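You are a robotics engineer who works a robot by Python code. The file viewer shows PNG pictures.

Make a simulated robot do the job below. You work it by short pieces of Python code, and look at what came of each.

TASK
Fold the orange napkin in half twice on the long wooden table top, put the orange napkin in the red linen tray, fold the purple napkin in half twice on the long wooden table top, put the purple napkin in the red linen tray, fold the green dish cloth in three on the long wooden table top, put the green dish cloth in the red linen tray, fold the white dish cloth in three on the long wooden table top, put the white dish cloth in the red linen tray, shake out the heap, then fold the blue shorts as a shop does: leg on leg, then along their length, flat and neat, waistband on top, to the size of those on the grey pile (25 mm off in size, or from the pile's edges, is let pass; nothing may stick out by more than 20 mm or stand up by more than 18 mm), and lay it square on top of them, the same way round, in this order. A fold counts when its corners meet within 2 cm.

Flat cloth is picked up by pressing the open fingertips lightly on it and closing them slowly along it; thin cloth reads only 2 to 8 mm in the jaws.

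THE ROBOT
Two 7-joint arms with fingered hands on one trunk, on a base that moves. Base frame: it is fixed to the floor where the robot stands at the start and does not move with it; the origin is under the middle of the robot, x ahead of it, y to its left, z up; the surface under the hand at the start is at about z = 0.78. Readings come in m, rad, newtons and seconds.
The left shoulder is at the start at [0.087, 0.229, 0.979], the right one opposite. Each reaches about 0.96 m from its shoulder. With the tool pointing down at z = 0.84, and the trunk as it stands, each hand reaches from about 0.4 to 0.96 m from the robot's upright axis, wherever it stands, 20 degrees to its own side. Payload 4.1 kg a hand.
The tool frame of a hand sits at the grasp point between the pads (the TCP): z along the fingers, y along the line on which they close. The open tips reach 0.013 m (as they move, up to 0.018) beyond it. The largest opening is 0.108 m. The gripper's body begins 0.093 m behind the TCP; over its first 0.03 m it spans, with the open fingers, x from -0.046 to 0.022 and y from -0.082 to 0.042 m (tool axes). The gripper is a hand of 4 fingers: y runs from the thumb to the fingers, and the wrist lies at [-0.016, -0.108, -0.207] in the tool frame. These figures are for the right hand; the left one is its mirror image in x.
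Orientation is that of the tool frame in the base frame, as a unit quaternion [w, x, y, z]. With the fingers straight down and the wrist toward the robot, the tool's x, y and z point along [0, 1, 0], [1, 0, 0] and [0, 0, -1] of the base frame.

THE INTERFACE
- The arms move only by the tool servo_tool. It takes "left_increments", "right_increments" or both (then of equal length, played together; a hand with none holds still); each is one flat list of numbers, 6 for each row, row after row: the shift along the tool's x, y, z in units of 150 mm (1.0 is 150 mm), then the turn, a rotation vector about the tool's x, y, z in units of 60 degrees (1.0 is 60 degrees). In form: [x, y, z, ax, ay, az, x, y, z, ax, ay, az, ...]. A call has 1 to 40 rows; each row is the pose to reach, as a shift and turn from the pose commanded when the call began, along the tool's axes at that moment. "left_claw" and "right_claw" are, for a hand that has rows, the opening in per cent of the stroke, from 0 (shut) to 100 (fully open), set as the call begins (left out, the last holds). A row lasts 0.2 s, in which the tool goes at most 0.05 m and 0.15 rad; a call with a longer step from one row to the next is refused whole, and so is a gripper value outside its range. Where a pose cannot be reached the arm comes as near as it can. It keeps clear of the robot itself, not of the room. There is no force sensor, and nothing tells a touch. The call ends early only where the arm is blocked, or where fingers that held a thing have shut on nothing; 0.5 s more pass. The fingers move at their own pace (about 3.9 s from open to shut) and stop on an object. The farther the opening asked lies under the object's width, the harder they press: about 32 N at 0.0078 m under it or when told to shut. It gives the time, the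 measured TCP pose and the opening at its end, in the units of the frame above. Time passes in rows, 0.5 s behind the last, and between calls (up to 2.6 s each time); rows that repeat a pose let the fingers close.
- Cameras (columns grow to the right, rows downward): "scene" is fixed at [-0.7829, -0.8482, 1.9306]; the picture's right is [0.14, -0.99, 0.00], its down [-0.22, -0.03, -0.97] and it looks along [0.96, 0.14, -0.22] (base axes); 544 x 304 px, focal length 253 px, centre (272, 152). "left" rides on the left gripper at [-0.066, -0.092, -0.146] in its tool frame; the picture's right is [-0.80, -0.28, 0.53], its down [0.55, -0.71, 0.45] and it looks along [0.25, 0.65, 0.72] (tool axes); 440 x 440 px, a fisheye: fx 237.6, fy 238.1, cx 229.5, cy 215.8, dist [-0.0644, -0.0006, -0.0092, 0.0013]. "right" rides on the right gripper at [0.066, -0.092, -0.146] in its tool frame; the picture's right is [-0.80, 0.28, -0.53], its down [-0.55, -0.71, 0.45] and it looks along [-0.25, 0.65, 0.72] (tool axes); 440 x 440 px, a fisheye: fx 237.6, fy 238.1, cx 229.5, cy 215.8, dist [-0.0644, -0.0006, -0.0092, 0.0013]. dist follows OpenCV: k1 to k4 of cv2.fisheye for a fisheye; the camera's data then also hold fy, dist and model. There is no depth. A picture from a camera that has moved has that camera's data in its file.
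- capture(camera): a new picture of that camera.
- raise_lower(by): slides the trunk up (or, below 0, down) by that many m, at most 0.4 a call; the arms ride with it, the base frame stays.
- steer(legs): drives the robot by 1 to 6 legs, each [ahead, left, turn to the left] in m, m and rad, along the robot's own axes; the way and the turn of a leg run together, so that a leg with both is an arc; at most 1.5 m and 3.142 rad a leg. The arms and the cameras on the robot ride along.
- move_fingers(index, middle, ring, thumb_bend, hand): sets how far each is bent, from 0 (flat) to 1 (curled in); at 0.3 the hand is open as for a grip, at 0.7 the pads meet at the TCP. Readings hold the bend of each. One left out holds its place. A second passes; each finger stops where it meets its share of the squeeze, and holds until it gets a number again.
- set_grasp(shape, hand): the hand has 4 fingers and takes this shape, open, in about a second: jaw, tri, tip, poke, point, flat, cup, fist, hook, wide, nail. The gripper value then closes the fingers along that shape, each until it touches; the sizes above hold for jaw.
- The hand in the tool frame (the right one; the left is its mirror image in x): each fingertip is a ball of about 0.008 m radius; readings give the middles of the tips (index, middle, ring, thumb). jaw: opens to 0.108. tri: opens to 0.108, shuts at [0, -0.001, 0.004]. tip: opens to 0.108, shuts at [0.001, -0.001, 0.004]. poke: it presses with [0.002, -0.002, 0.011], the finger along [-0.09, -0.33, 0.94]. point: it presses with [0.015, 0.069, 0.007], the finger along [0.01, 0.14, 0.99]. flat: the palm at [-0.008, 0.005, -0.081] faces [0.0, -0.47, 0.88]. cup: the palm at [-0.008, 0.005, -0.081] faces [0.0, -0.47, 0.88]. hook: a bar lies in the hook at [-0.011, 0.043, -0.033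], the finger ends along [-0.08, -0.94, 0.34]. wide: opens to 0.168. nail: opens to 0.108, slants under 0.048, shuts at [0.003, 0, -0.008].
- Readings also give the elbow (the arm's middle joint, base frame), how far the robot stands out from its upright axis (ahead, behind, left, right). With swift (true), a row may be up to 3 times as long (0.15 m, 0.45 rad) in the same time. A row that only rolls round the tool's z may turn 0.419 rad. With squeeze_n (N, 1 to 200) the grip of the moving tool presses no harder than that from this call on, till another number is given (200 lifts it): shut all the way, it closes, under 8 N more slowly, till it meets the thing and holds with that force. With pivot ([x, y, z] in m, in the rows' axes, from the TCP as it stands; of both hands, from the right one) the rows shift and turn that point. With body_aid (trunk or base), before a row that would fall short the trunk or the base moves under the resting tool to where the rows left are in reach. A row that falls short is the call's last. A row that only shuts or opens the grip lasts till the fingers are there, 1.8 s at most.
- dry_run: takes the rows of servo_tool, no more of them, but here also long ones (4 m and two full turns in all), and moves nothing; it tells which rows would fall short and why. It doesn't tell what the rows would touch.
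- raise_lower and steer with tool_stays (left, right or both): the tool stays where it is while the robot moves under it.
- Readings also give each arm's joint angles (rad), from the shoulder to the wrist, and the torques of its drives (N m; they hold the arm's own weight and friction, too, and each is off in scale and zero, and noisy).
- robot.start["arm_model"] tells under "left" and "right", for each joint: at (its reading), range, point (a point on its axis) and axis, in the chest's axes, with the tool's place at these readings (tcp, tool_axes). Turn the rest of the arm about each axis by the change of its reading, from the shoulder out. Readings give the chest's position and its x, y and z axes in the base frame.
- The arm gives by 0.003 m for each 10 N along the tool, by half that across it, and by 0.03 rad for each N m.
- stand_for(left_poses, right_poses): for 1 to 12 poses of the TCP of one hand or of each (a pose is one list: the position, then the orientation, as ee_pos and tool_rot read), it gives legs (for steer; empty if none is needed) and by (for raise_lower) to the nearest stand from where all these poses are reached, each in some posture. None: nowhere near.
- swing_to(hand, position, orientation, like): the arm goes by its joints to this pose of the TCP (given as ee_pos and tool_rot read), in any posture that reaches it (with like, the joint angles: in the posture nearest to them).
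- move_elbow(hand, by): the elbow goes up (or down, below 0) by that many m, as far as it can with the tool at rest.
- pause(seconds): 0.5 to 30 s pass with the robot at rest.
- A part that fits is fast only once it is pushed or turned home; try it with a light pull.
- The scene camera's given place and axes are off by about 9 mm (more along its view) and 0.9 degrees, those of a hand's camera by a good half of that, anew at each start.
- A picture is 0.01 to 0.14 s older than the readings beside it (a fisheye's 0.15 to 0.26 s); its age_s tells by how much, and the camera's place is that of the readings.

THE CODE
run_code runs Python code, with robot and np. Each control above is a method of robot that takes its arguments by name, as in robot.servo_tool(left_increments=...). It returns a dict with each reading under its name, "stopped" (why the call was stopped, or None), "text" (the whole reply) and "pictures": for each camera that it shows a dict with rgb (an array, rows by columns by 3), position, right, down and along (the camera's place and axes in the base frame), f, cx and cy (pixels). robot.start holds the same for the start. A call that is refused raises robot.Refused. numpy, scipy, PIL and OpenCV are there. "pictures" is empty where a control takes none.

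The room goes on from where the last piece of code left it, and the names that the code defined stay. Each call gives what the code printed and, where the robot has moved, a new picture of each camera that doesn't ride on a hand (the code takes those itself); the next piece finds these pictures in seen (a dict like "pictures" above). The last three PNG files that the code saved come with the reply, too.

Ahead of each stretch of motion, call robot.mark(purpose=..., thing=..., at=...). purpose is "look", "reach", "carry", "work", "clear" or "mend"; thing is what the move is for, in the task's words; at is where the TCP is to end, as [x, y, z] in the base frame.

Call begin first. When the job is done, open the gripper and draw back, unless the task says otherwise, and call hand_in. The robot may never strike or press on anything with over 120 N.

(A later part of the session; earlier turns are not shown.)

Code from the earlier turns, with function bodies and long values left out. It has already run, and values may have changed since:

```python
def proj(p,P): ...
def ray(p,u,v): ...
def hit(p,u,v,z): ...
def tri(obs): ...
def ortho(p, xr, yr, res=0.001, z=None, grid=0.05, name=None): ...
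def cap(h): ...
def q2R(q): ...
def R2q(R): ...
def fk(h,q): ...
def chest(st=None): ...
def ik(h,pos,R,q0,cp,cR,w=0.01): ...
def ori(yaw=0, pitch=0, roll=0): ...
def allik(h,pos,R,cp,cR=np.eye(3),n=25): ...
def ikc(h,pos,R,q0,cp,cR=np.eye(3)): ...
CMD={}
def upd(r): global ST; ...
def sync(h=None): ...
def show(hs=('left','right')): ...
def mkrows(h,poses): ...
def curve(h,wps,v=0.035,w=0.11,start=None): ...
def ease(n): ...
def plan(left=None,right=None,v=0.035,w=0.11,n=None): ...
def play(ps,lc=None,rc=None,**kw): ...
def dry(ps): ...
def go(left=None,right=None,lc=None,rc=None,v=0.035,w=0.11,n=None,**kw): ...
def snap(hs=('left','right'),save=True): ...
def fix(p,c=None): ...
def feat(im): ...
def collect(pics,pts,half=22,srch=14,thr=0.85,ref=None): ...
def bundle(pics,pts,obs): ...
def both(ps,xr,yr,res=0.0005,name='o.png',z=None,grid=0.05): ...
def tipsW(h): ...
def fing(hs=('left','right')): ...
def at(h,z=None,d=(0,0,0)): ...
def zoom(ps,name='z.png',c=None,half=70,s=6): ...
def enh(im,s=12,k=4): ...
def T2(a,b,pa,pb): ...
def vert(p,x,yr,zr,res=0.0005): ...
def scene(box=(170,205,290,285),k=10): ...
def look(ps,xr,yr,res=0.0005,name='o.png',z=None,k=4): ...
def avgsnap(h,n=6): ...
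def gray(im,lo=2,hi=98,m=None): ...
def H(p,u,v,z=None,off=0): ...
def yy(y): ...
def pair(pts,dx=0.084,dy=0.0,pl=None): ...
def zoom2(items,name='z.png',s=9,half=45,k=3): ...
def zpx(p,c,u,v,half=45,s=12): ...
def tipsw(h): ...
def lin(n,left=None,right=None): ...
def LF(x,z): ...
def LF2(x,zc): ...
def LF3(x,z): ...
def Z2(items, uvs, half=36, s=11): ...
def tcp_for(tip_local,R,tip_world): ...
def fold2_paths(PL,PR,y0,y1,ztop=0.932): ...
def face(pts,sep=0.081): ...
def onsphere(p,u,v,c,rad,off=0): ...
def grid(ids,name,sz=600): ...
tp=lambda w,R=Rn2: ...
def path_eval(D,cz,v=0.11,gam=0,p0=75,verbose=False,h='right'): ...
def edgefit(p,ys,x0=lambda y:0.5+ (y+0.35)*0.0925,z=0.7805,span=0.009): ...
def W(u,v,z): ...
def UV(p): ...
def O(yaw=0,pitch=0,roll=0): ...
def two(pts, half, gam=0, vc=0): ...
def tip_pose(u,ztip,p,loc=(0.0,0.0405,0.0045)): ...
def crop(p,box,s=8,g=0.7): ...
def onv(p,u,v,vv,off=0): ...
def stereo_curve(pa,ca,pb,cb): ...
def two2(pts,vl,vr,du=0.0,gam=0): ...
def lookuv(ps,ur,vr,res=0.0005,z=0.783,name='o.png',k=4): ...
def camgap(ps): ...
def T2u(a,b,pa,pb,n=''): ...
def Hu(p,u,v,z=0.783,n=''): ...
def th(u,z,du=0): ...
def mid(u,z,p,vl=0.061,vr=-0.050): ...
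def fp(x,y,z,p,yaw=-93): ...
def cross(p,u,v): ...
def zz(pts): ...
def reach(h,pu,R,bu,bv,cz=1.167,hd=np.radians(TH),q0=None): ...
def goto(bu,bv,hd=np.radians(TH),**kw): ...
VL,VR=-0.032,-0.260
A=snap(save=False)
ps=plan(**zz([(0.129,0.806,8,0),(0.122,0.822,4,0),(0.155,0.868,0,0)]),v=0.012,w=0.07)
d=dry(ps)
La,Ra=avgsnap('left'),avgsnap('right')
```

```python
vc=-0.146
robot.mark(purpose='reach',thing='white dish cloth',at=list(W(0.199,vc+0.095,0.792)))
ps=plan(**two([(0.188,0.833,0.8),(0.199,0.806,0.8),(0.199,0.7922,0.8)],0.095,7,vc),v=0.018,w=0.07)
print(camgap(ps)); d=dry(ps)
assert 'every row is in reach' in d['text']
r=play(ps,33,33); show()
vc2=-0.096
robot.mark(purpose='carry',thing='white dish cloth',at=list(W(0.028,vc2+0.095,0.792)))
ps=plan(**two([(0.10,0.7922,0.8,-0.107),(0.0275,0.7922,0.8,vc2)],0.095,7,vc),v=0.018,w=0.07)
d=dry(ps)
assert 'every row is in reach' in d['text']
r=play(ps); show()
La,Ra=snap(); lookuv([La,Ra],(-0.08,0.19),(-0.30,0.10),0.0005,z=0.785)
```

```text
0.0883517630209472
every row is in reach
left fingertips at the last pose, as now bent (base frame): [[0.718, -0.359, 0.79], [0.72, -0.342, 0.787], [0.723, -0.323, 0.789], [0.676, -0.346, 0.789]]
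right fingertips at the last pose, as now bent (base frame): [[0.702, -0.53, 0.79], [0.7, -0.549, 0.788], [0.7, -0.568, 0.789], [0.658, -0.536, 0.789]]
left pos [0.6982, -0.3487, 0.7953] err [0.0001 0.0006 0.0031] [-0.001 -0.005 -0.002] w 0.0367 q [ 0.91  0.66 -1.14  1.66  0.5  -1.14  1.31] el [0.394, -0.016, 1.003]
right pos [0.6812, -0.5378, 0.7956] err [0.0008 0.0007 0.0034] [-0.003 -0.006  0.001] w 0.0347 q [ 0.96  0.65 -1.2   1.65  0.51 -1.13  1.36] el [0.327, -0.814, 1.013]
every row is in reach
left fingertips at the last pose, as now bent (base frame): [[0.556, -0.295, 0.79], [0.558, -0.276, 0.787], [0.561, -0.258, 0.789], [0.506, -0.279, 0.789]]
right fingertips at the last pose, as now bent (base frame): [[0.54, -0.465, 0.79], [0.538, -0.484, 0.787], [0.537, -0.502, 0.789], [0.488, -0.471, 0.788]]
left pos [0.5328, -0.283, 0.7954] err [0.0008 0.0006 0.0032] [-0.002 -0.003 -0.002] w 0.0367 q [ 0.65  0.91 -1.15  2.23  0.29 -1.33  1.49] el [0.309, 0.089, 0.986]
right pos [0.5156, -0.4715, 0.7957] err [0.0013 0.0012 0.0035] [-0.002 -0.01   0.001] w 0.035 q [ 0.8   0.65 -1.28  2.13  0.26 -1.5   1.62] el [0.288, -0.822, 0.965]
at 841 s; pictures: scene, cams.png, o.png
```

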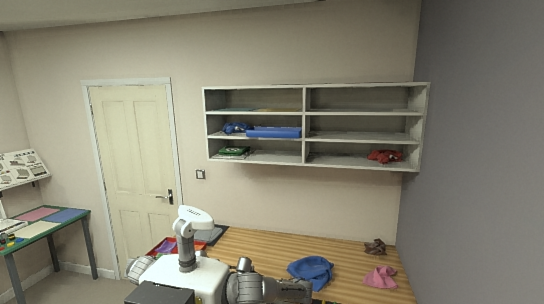

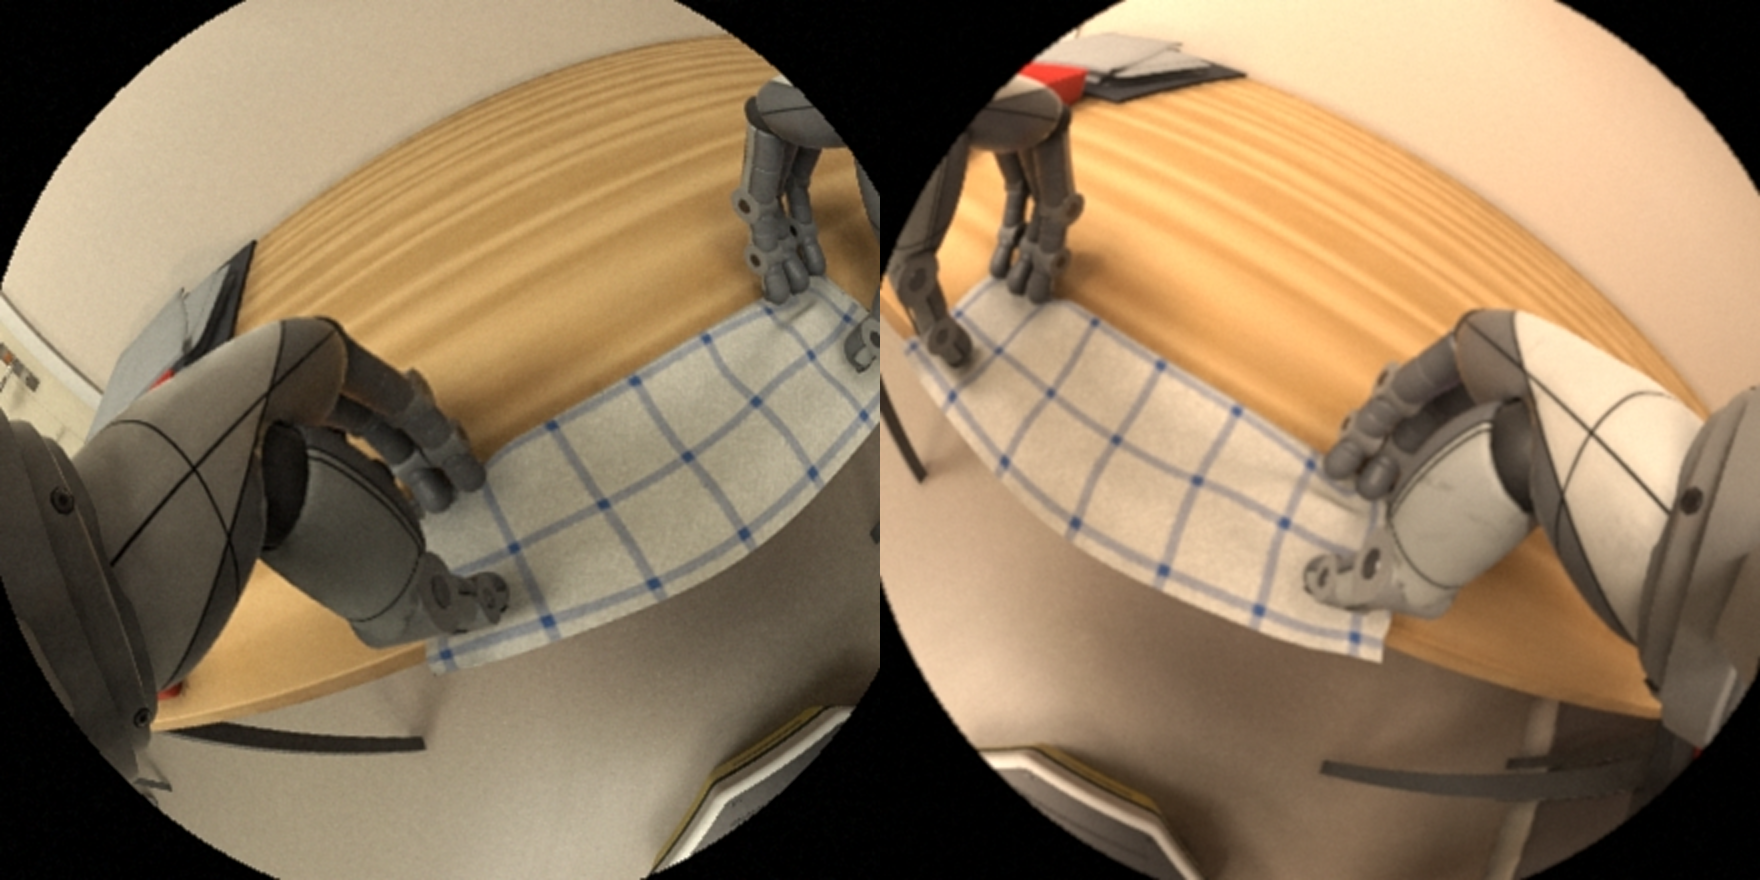

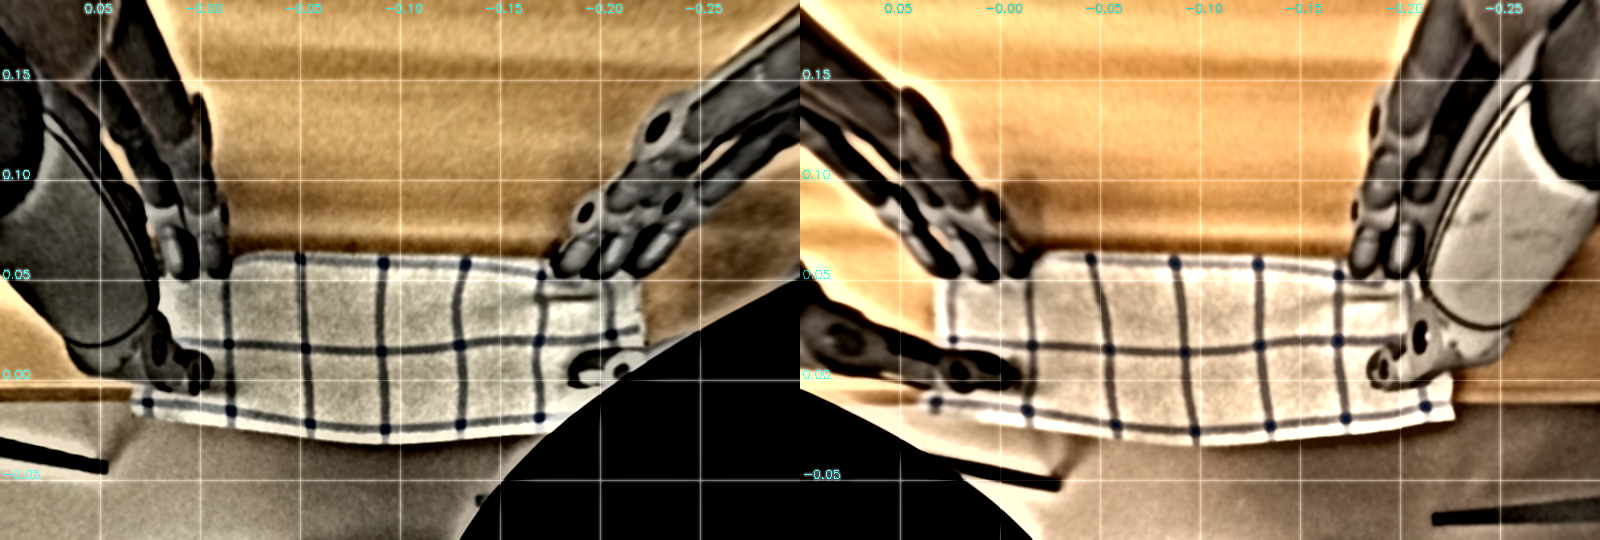

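```python
VL,VR=0.018,-0.209
robot.mark(purpose='reach',thing='white dish cloth',at=list(W(-0.012,VL,0.787)))
a=two2([(0.0275,0.812,3)],vc2+0.095,vc2-0.095,0,7)
b=two2([(0.0,0.835,20),(-0.032,0.828,36)],VL,VR,0,0)
ps=plan(left=a['left']+b['left'],right=a['right']+b['right'],v=0.016,w=0.09)
print(camgap(ps)); d=dry(ps)
assert 'every row is in reach' in d['text']
r=play(ps); show()
La,Ra=snap(); lookuv([La,Ra],(-0.08,0.19),(-0.30,0.10),0.0005,z=0.783)
```

```text
0.09017136257252396
every row is in reach
left fingertips at the last pose, as now bent (base frame): [[0.497, -0.27, 0.84], [0.498, -0.252, 0.839], [0.498, -0.233, 0.843], [0.455, -0.255, 0.81]]
right fingertips at the last pose, as now bent (base frame): [[0.476, -0.478, 0.839], [0.475, -0.496, 0.839], [0.471, -0.514, 0.843], [0.434, -0.485, 0.81]]
left pos [0.4747, -0.2584, 0.828] err [0.0002 0.0007 0.    ] [ 0.001 -0.002 -0.   ] w 0.0367 q [ 0.39  0.9  -1.35  2.3  -0.74 -1.44  1.65] el [0.228, 0.109, 0.933]
right pos [0.4529, -0.4841, 0.8275] err [-0.0005  0.001  -0.0005] [-0.001  0.002  0.001] w 0.035 q [ 0.72  0.61 -1.66  2.21 -0.62 -1.8   1.74] el [0.259, -0.815, 0.927]
at 844 s; pictures: scene, cams.png, o.png
```

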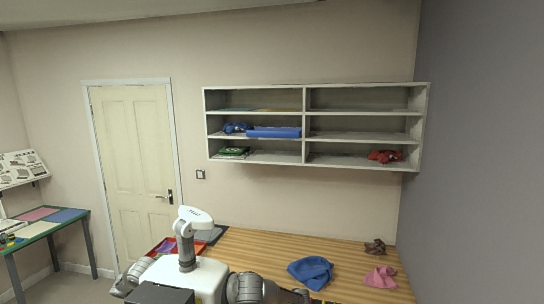

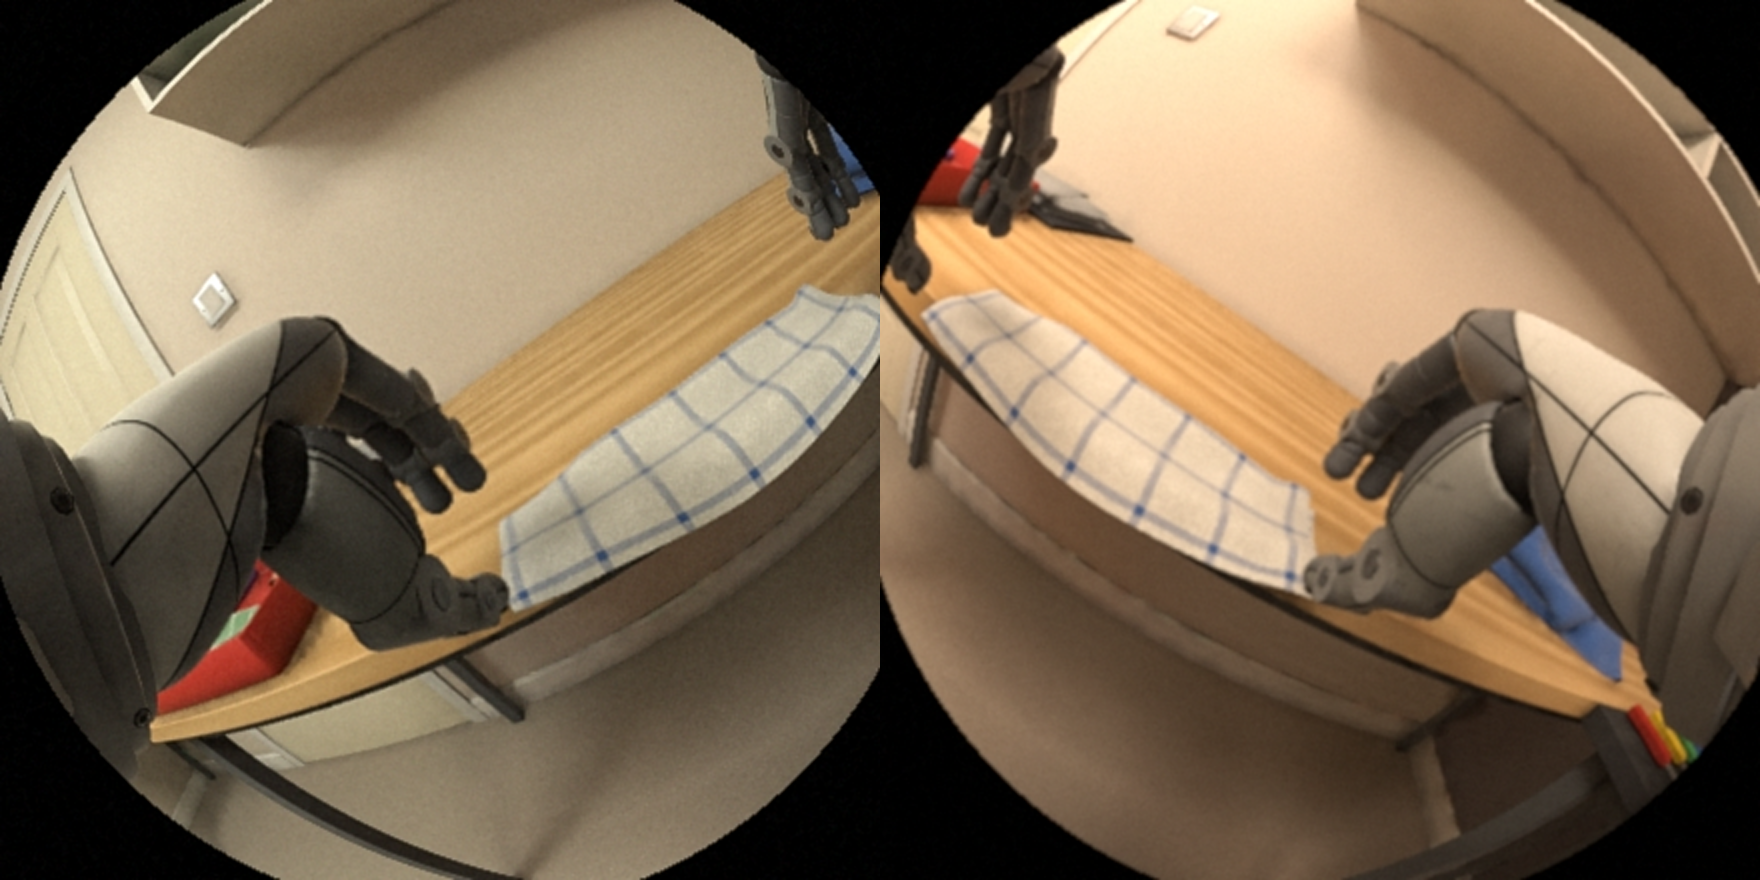

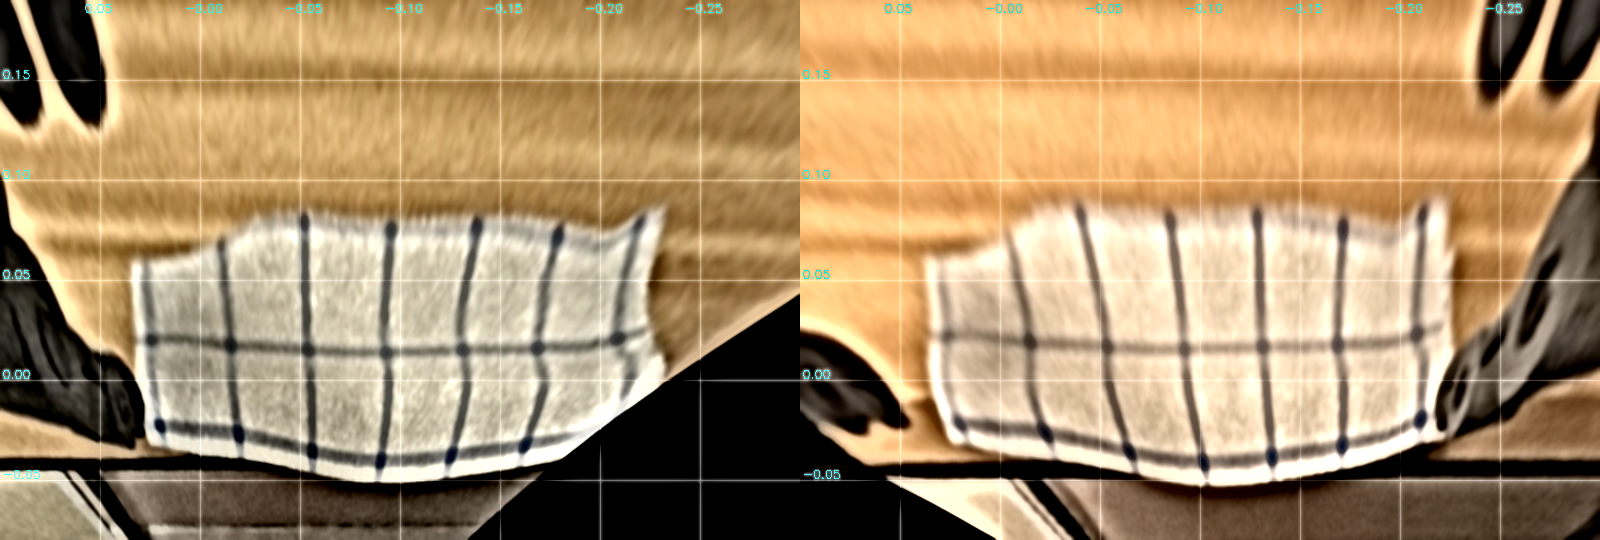

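```python
ps=plan(**two2([(-0.038,0.797,52),(-0.028,0.778,64),(-0.0108,0.780,68)],VL,VR),v=0.012,w=0.09)
print(camgap(ps),len(ps['left'])); d=dry(ps)
assert 'every row is in reach' in d['text']
r=play(ps,45,45); show()
La,Ra=snap()
```

```text
0.09499999999999988 9
every row is in reach
left fingertips at the last pose, as now bent (base frame): [[0.508, -0.271, 0.803], [0.511, -0.252, 0.802], [0.508, -0.234, 0.804], [0.489, -0.258, 0.755]]
right fingertips at the last pose, as now bent (base frame): [[0.488, -0.479, 0.801], [0.486, -0.497, 0.801], [0.481, -0.515, 0.804], [0.467, -0.488, 0.754]]
left pos [0.4955, -0.2604, 0.7802] err [-0.0001  0.0007  0.0002] [0.001 0.003 0.001] w 0.0476 q [ 0.33  0.78 -1.4   1.74 -1.44 -1.46  2.14] el [0.213, 0.076, 0.893]
right pos [0.4741, -0.4862, 0.7801] err [-0.0004  0.0009  0.0001] [0.002 0.002 0.002] w 0.0456 q [ 0.57  0.52 -1.69  1.65 -1.25 -1.72  2.03] el [0.218, -0.79, 0.879]
at 847 s; pictures: scene, cams.png
```

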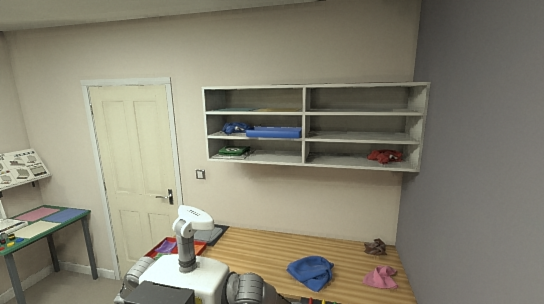

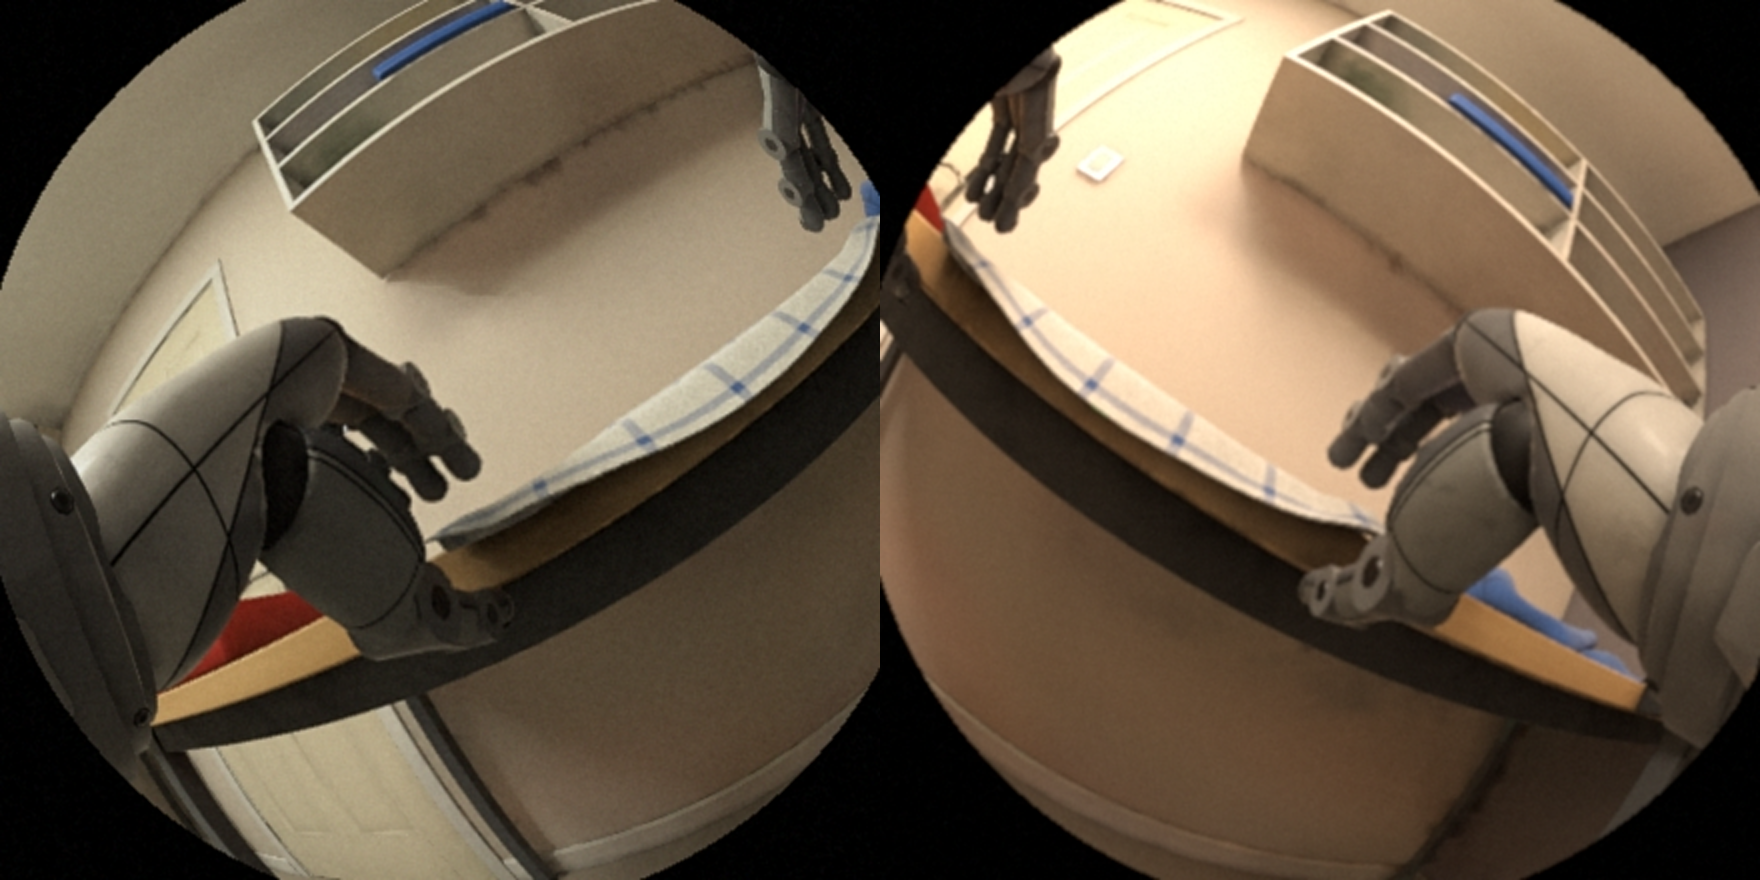

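```python
t={h:v[0] for h,v in two2([(-0.0115,0.787,68)],VL,VR).items()}
r=play(lin(9,**t),0,0,squeeze_n=20); show(); fing()
La,Ra=snap()
zoom2([(La,CMD['left'][0]),(Ra,CMD['right'][0])],s=10,half=42)
```

```text
left pos [0.4945, -0.2608, 0.7873] err [-0.0004  0.0002  0.0003] [-0.001 -0.    -0.001] w 0.0 q [ 0.33  0.78 -1.4   1.76 -1.44 -1.46  2.13] el [0.213, 0.078, 0.895]
right pos [0.4736, -0.4861, 0.7871] err [-0.0002  0.0009  0.0001] [0.001 0.001 0.001] w 0.0 q [ 0.54  0.53 -1.64  1.67 -1.28 -1.68  2.  ] el [0.208, -0.793, 0.874]
left w 0.0 bend [0.65, 0.69, 0.72, 0.7] tips [[-0.0009, 0.0101, 0.0061], [0.0105, 0.0091, 0.0044], [0.0287, 0.0, 0.0], [-0.0019, -0.0051, 0.0036]] tq [10.9, 6.63, 5.34, 7.09, -0.47, -0.83, 0.08]
right w 0.0 bend [0.66, 0.67, 0.72, 0.7] tips [[0.0126, 0.0066, 0.0051], [-0.0097, 0.0087, 0.0058], [-0.0289, -0.0001, 0.0001], [0.0015, -0.0062, 0.0026]] tq [12.84, 1.51, 5.42, 10.81, -0.61, -0.63, -0.16]
at 852 s; pictures: scene, cams.png, z.png
```

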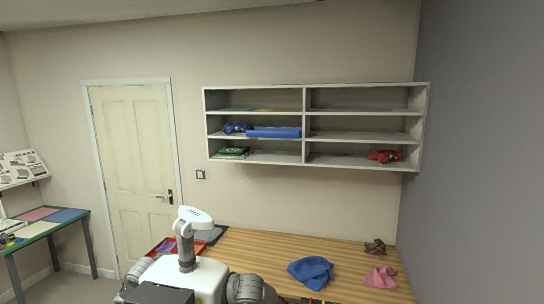

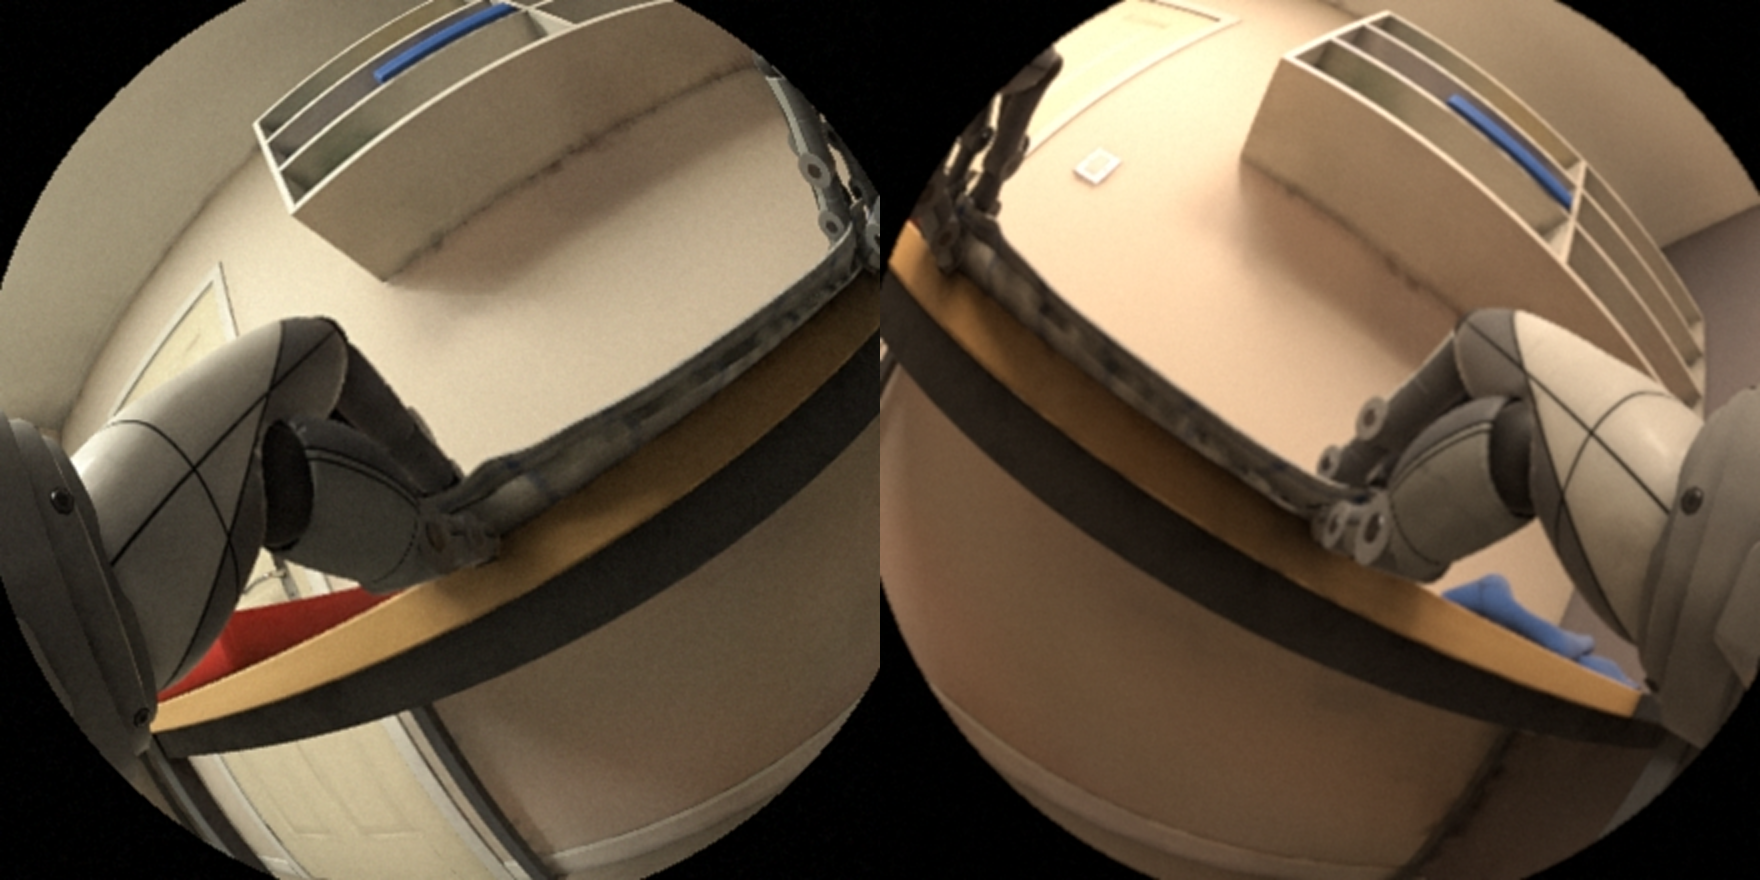

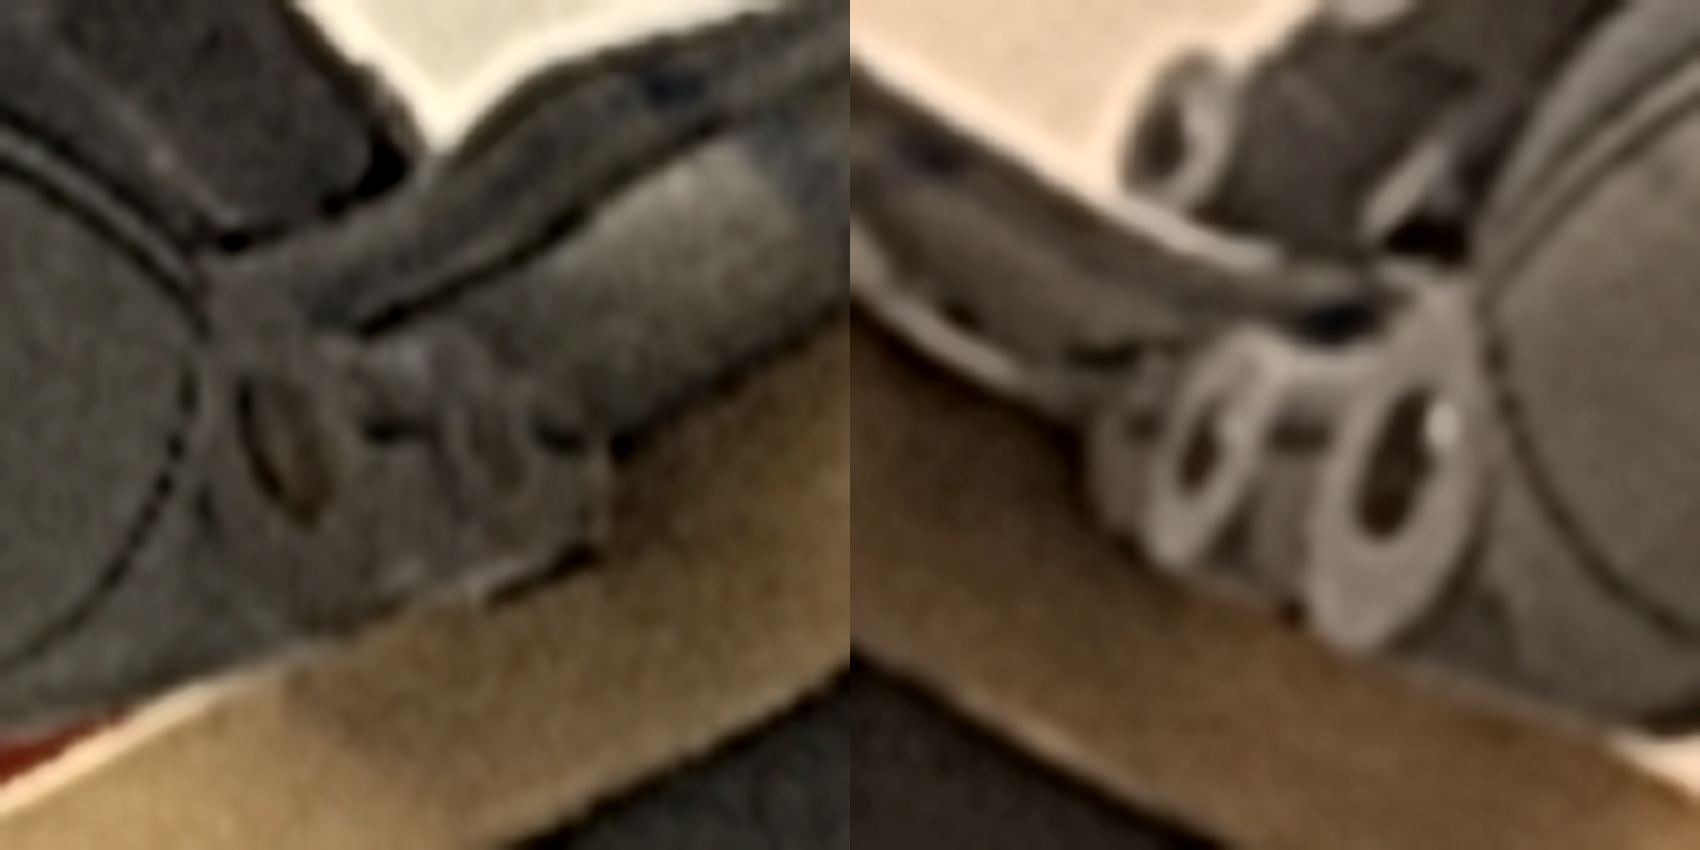

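```python
robot.mark(purpose='carry',thing='white dish cloth',at=list(W(0.11,0.506,0.812)))
ps=plan(**two2([(-0.009,0.812,62),(0.010,0.852,38)],VL,VR),v=0.018,w=0.10)
d=dry(ps); assert 'every row is in reach' in d['text']
r=play(ps); show()
La,Ra=snap()
```

```text
every row is in reach
left fingertips at the last pose, as now bent (base frame): [[0.528, -0.266, 0.853], [0.527, -0.254, 0.854], [0.519, -0.235, 0.852], [0.515, -0.265, 0.846]]
right fingertips at the last pose, as now bent (base frame): [[0.504, -0.477, 0.851], [0.505, -0.499, 0.853], [0.492, -0.516, 0.852], [0.492, -0.486, 0.846]]
left pos [0.5166, -0.263, 0.852] err [0.0003 0.     0.    ] [ 0.002 -0.002 -0.003] w 0.0 q [ 0.45  0.9  -1.28  2.27 -0.67 -1.4   1.62] el [0.25, 0.103, 0.943]
right pos [0.4949, -0.4873, 0.8523] err [-0.0003  0.0017  0.0003] [-0.005 -0.006  0.003] w 0.0 q [ 0.64  0.6  -1.44  2.16 -0.64 -1.65  1.58] el [0.239, -0.813, 0.908]
at 854 s; pictures: scene, cams.png
```

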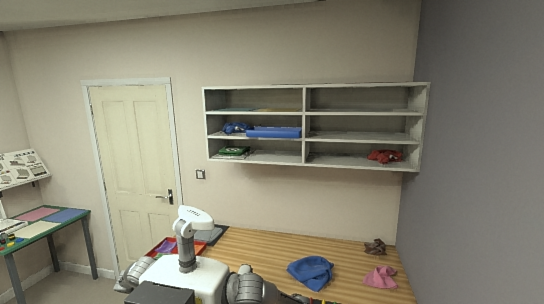

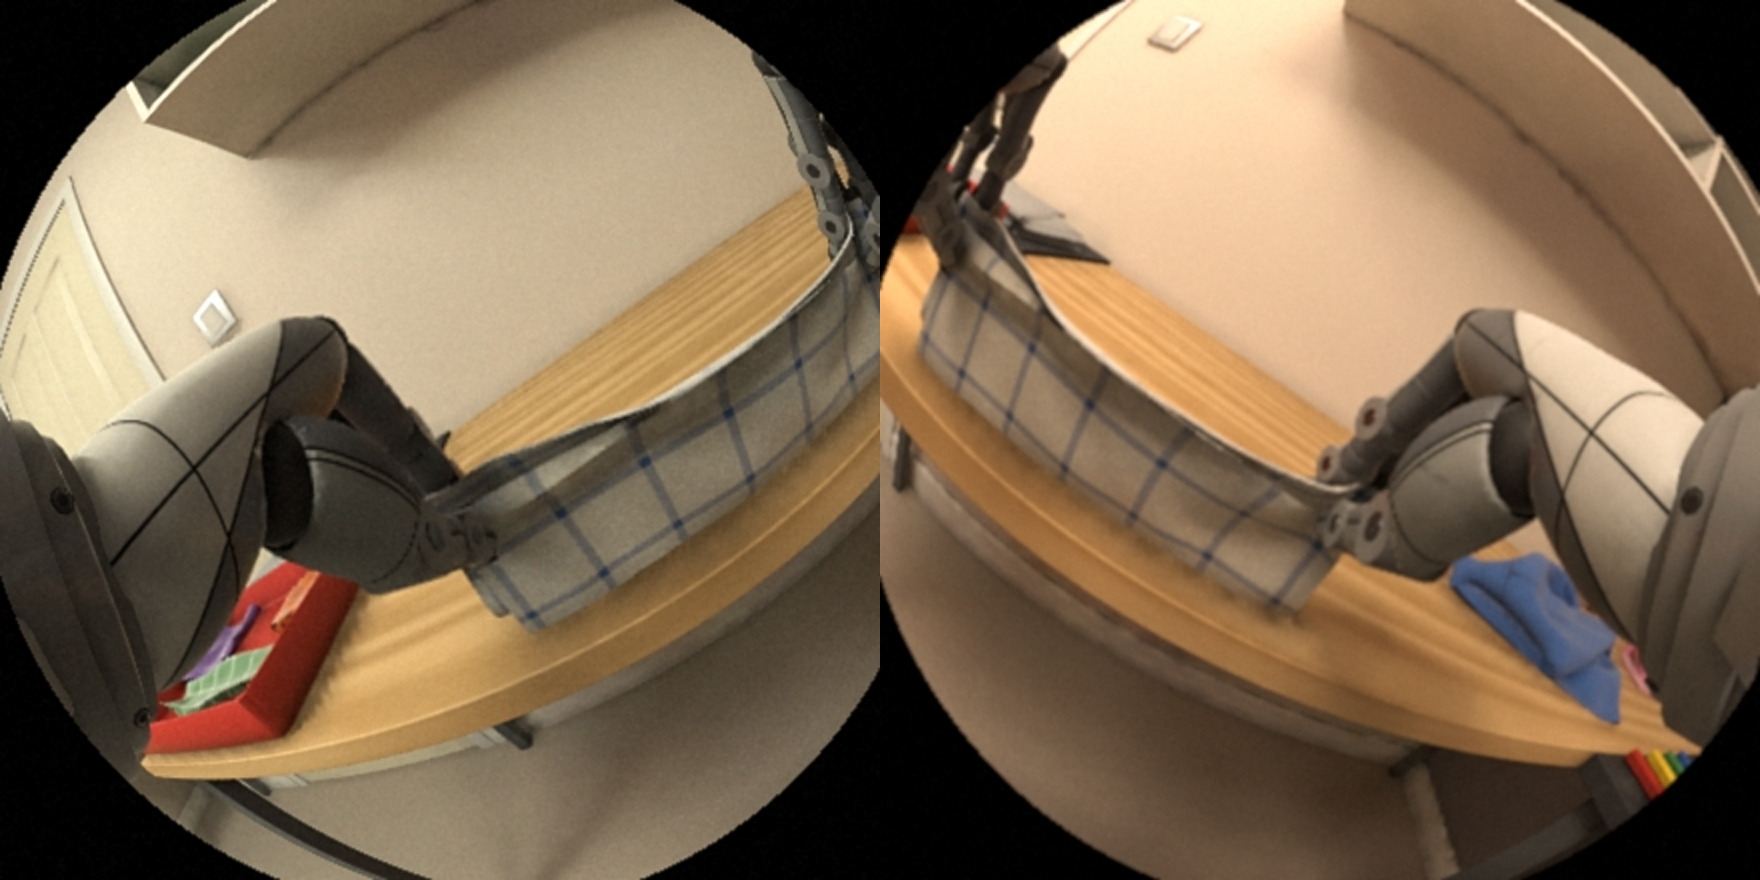

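```python
ps=plan(**two2([(0.05,0.900,16),(0.11,0.94,5)],VL,VR),v=0.02,w=0.10)
d=dry(ps); assert 'every row is in reach' in d['text']
r=play(ps); show()
B=snap(save=False)
goto(-0.55,0.339)
La,Ra=snap(); lookuv([La,Ra],(-0.02,0.34),(0.19,0.60),0.0005,z=0.792)
```

```text
every row is in reach
left fingertips at the last pose, as now bent (base frame): [[0.626, -0.275, 0.935], [0.626, -0.263, 0.937], [0.618, -0.244, 0.94], [0.611, -0.274, 0.936]]
right fingertips at the last pose, as now bent (base frame): [[0.602, -0.485, 0.936], [0.6, -0.508, 0.936], [0.592, -0.525, 0.94], [0.59, -0.495, 0.938]]
left pos [0.6156, -0.2721, 0.9401] err [-0.0003  0.0002  0.0001] [-0.003  0.001  0.004] w 0.0 q [ 0.92  0.93 -0.98  2.2   0.58 -1.53  1.33] el [0.372, 0.068, 1.062]
right pos [0.594, -0.4977, 0.94] err [-0.0008  0.0006  0.    ] [-0.002 -0.     0.001] w 0.0 q [ 0.94  0.56 -0.93  2.08  0.43 -1.77  1.28] el [0.336, -0.785, 0.999]
None [-0.545  0.336  0.   ] -0.103 [array([0.089, 0.5  , 0.94 ]), array([0.087, 0.274, 0.94 ])]
at 864 s; pictures: scene, cams.png, o.png
```

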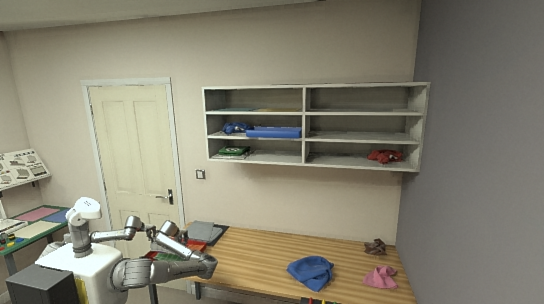

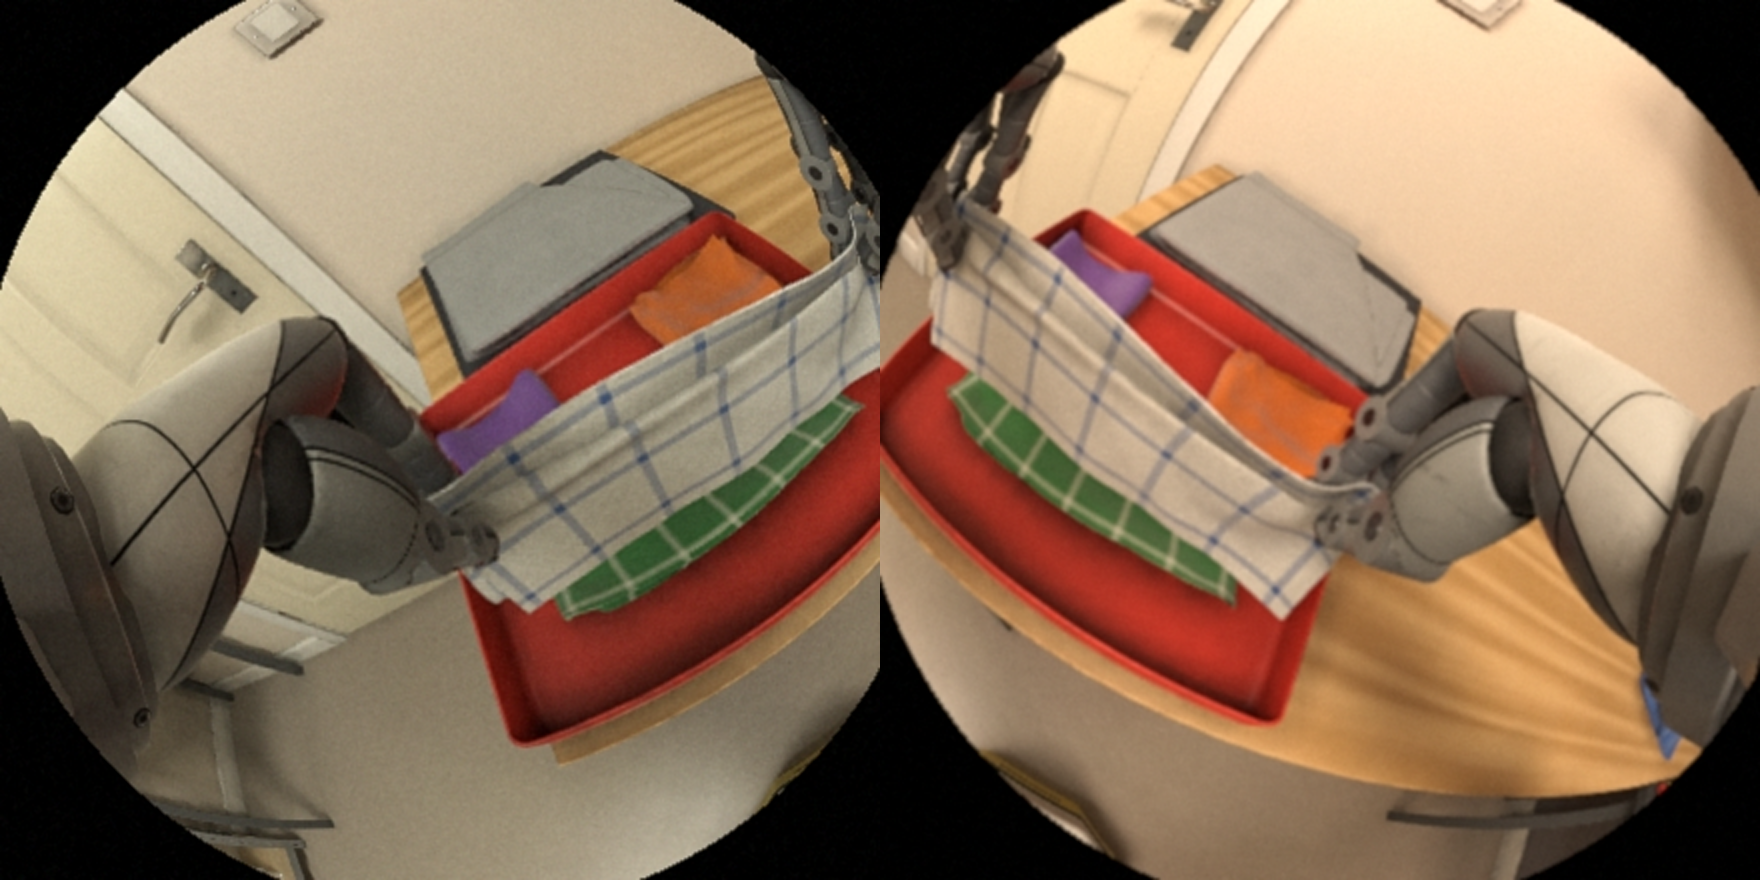

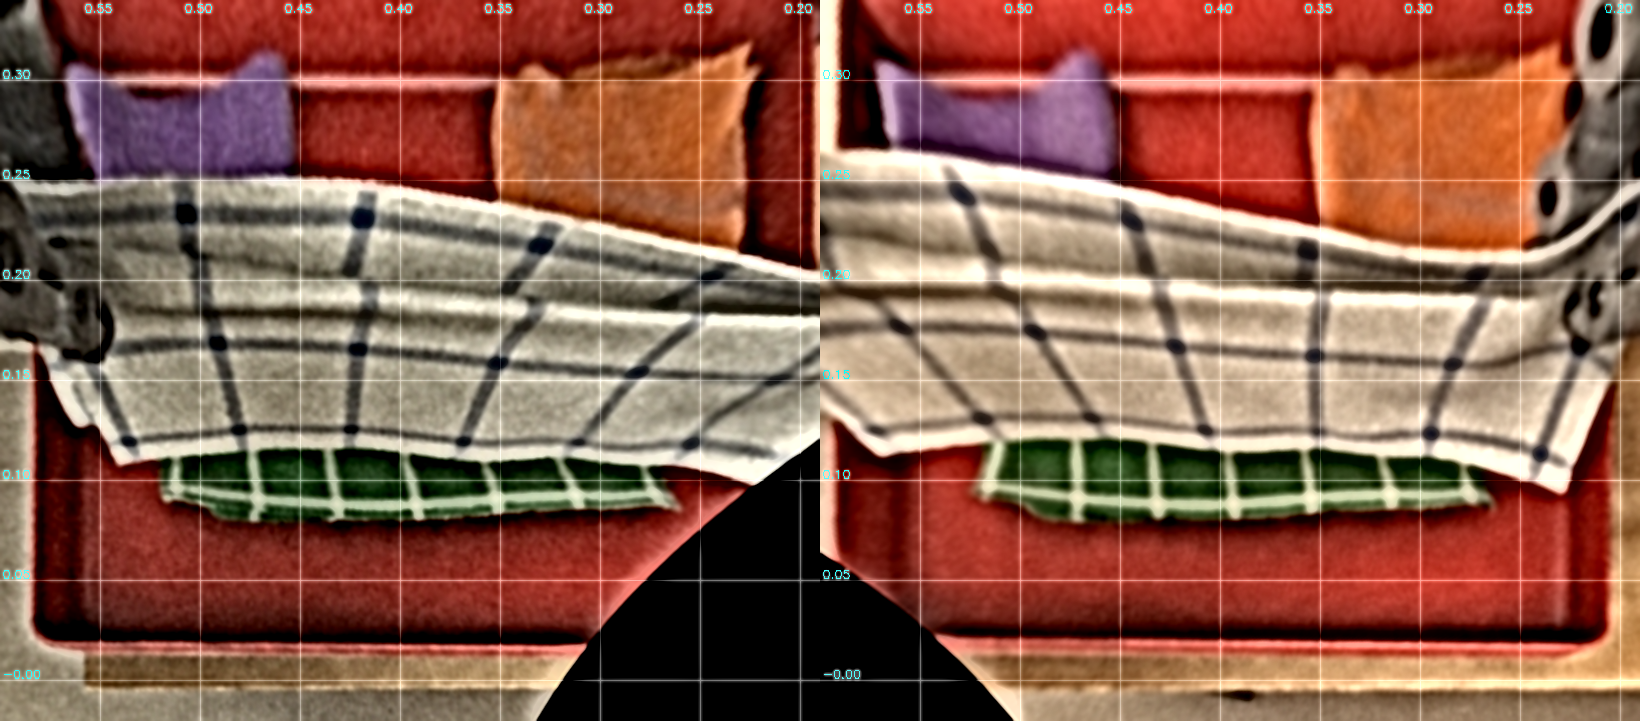

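```python
for n,a,b in [('bot L corner',(530,613),(932,342)),('c1 s245',(598,549),(981,361)),('c2',(668,505),(1024,402)),('c3',(736,464),(1081,453)),('c4',(797,425),(1144,497)),('c5',(845,390),(1213,541)),
  ('top c1',(514,457),(1003,241)),('top c2',(606,397),(1058,280)),('top c3',(700,343),(1120,336)),('top c4',(783,299),(1196,407))]:
    T2u(La,Ra,a,b,n)
print(onv(Ra,1286,620,0.255,880),onv(La,497,603,0.52))
```

```text
bot L corner [0.0796 0.515  0.8616] 0.0006
c1 s245 [0.085  0.4663 0.8771] 0.0006
c2 [0.0824 0.4274 0.8795] 0.0001
c3 [0.0825 0.3877 0.8719] 0.0003
c4 [0.0791 0.3488 0.874 ] 0.0023
c5 [0.0785 0.3087 0.8701] 0.0044
top c1 [0.0996 0.4678 0.9485] 0.0008
top c2 [0.0982 0.4274 0.9496] 0.0002
top c3 [0.0916 0.3876 0.9514] 0.0003
top c4 [0.0851 0.3478 0.9503] 0.0004
[0.0651 0.255  0.8659] [0.0817 0.52   0.8863]
at 864 s; pictures: none, as the robot has not moved
```

```python
VL,VR=0.506,0.279
ps=plan(**two2([(0.15,0.93,6),(0.190,0.902,8),(0.190,0.881,12),(0.169,0.863,17),(0.150,0.859,20),(0.133,0.850,22)],VL,VR),v=0.013,w=0.10)
print(camgap(ps),len(ps['left'])); d=dry(ps)
assert 'every row is in reach' in d['text']
r=play(ps); show()
La,Ra=snap()
```

```text
0.09418386804778975 18
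every row is in reach
left fingertips at the last pose, as now bent (base frame): [[0.695, 0.209, 0.848], [0.694, 0.221, 0.85], [0.686, 0.24, 0.85], [0.681, 0.21, 0.845]]
right fingertips at the last pose, as now bent (base frame): [[0.672, -0.002, 0.848], [0.669, -0.025, 0.848], [0.66, -0.042, 0.85], [0.659, -0.012, 0.847]]
left pos [0.6842, 0.2112, 0.85] err [-0.     -0.0002  0.    ] [-0.002 -0.001 -0.002] w 0.0 q [ 0.69  0.83 -1.07  1.99 -0.03 -1.24  1.41] el [0.356, 0.547, 0.978]
right pos [0.6631, -0.0142, 0.85] err [0.     0.0004 0.    ] [-0.003  0.004 -0.001] w 0.0 q [ 0.77  0.52 -1.1   1.87 -0.08 -1.4   1.36] el [0.313, -0.298, 0.939]
at 871 s; pictures: scene, cams.png
```

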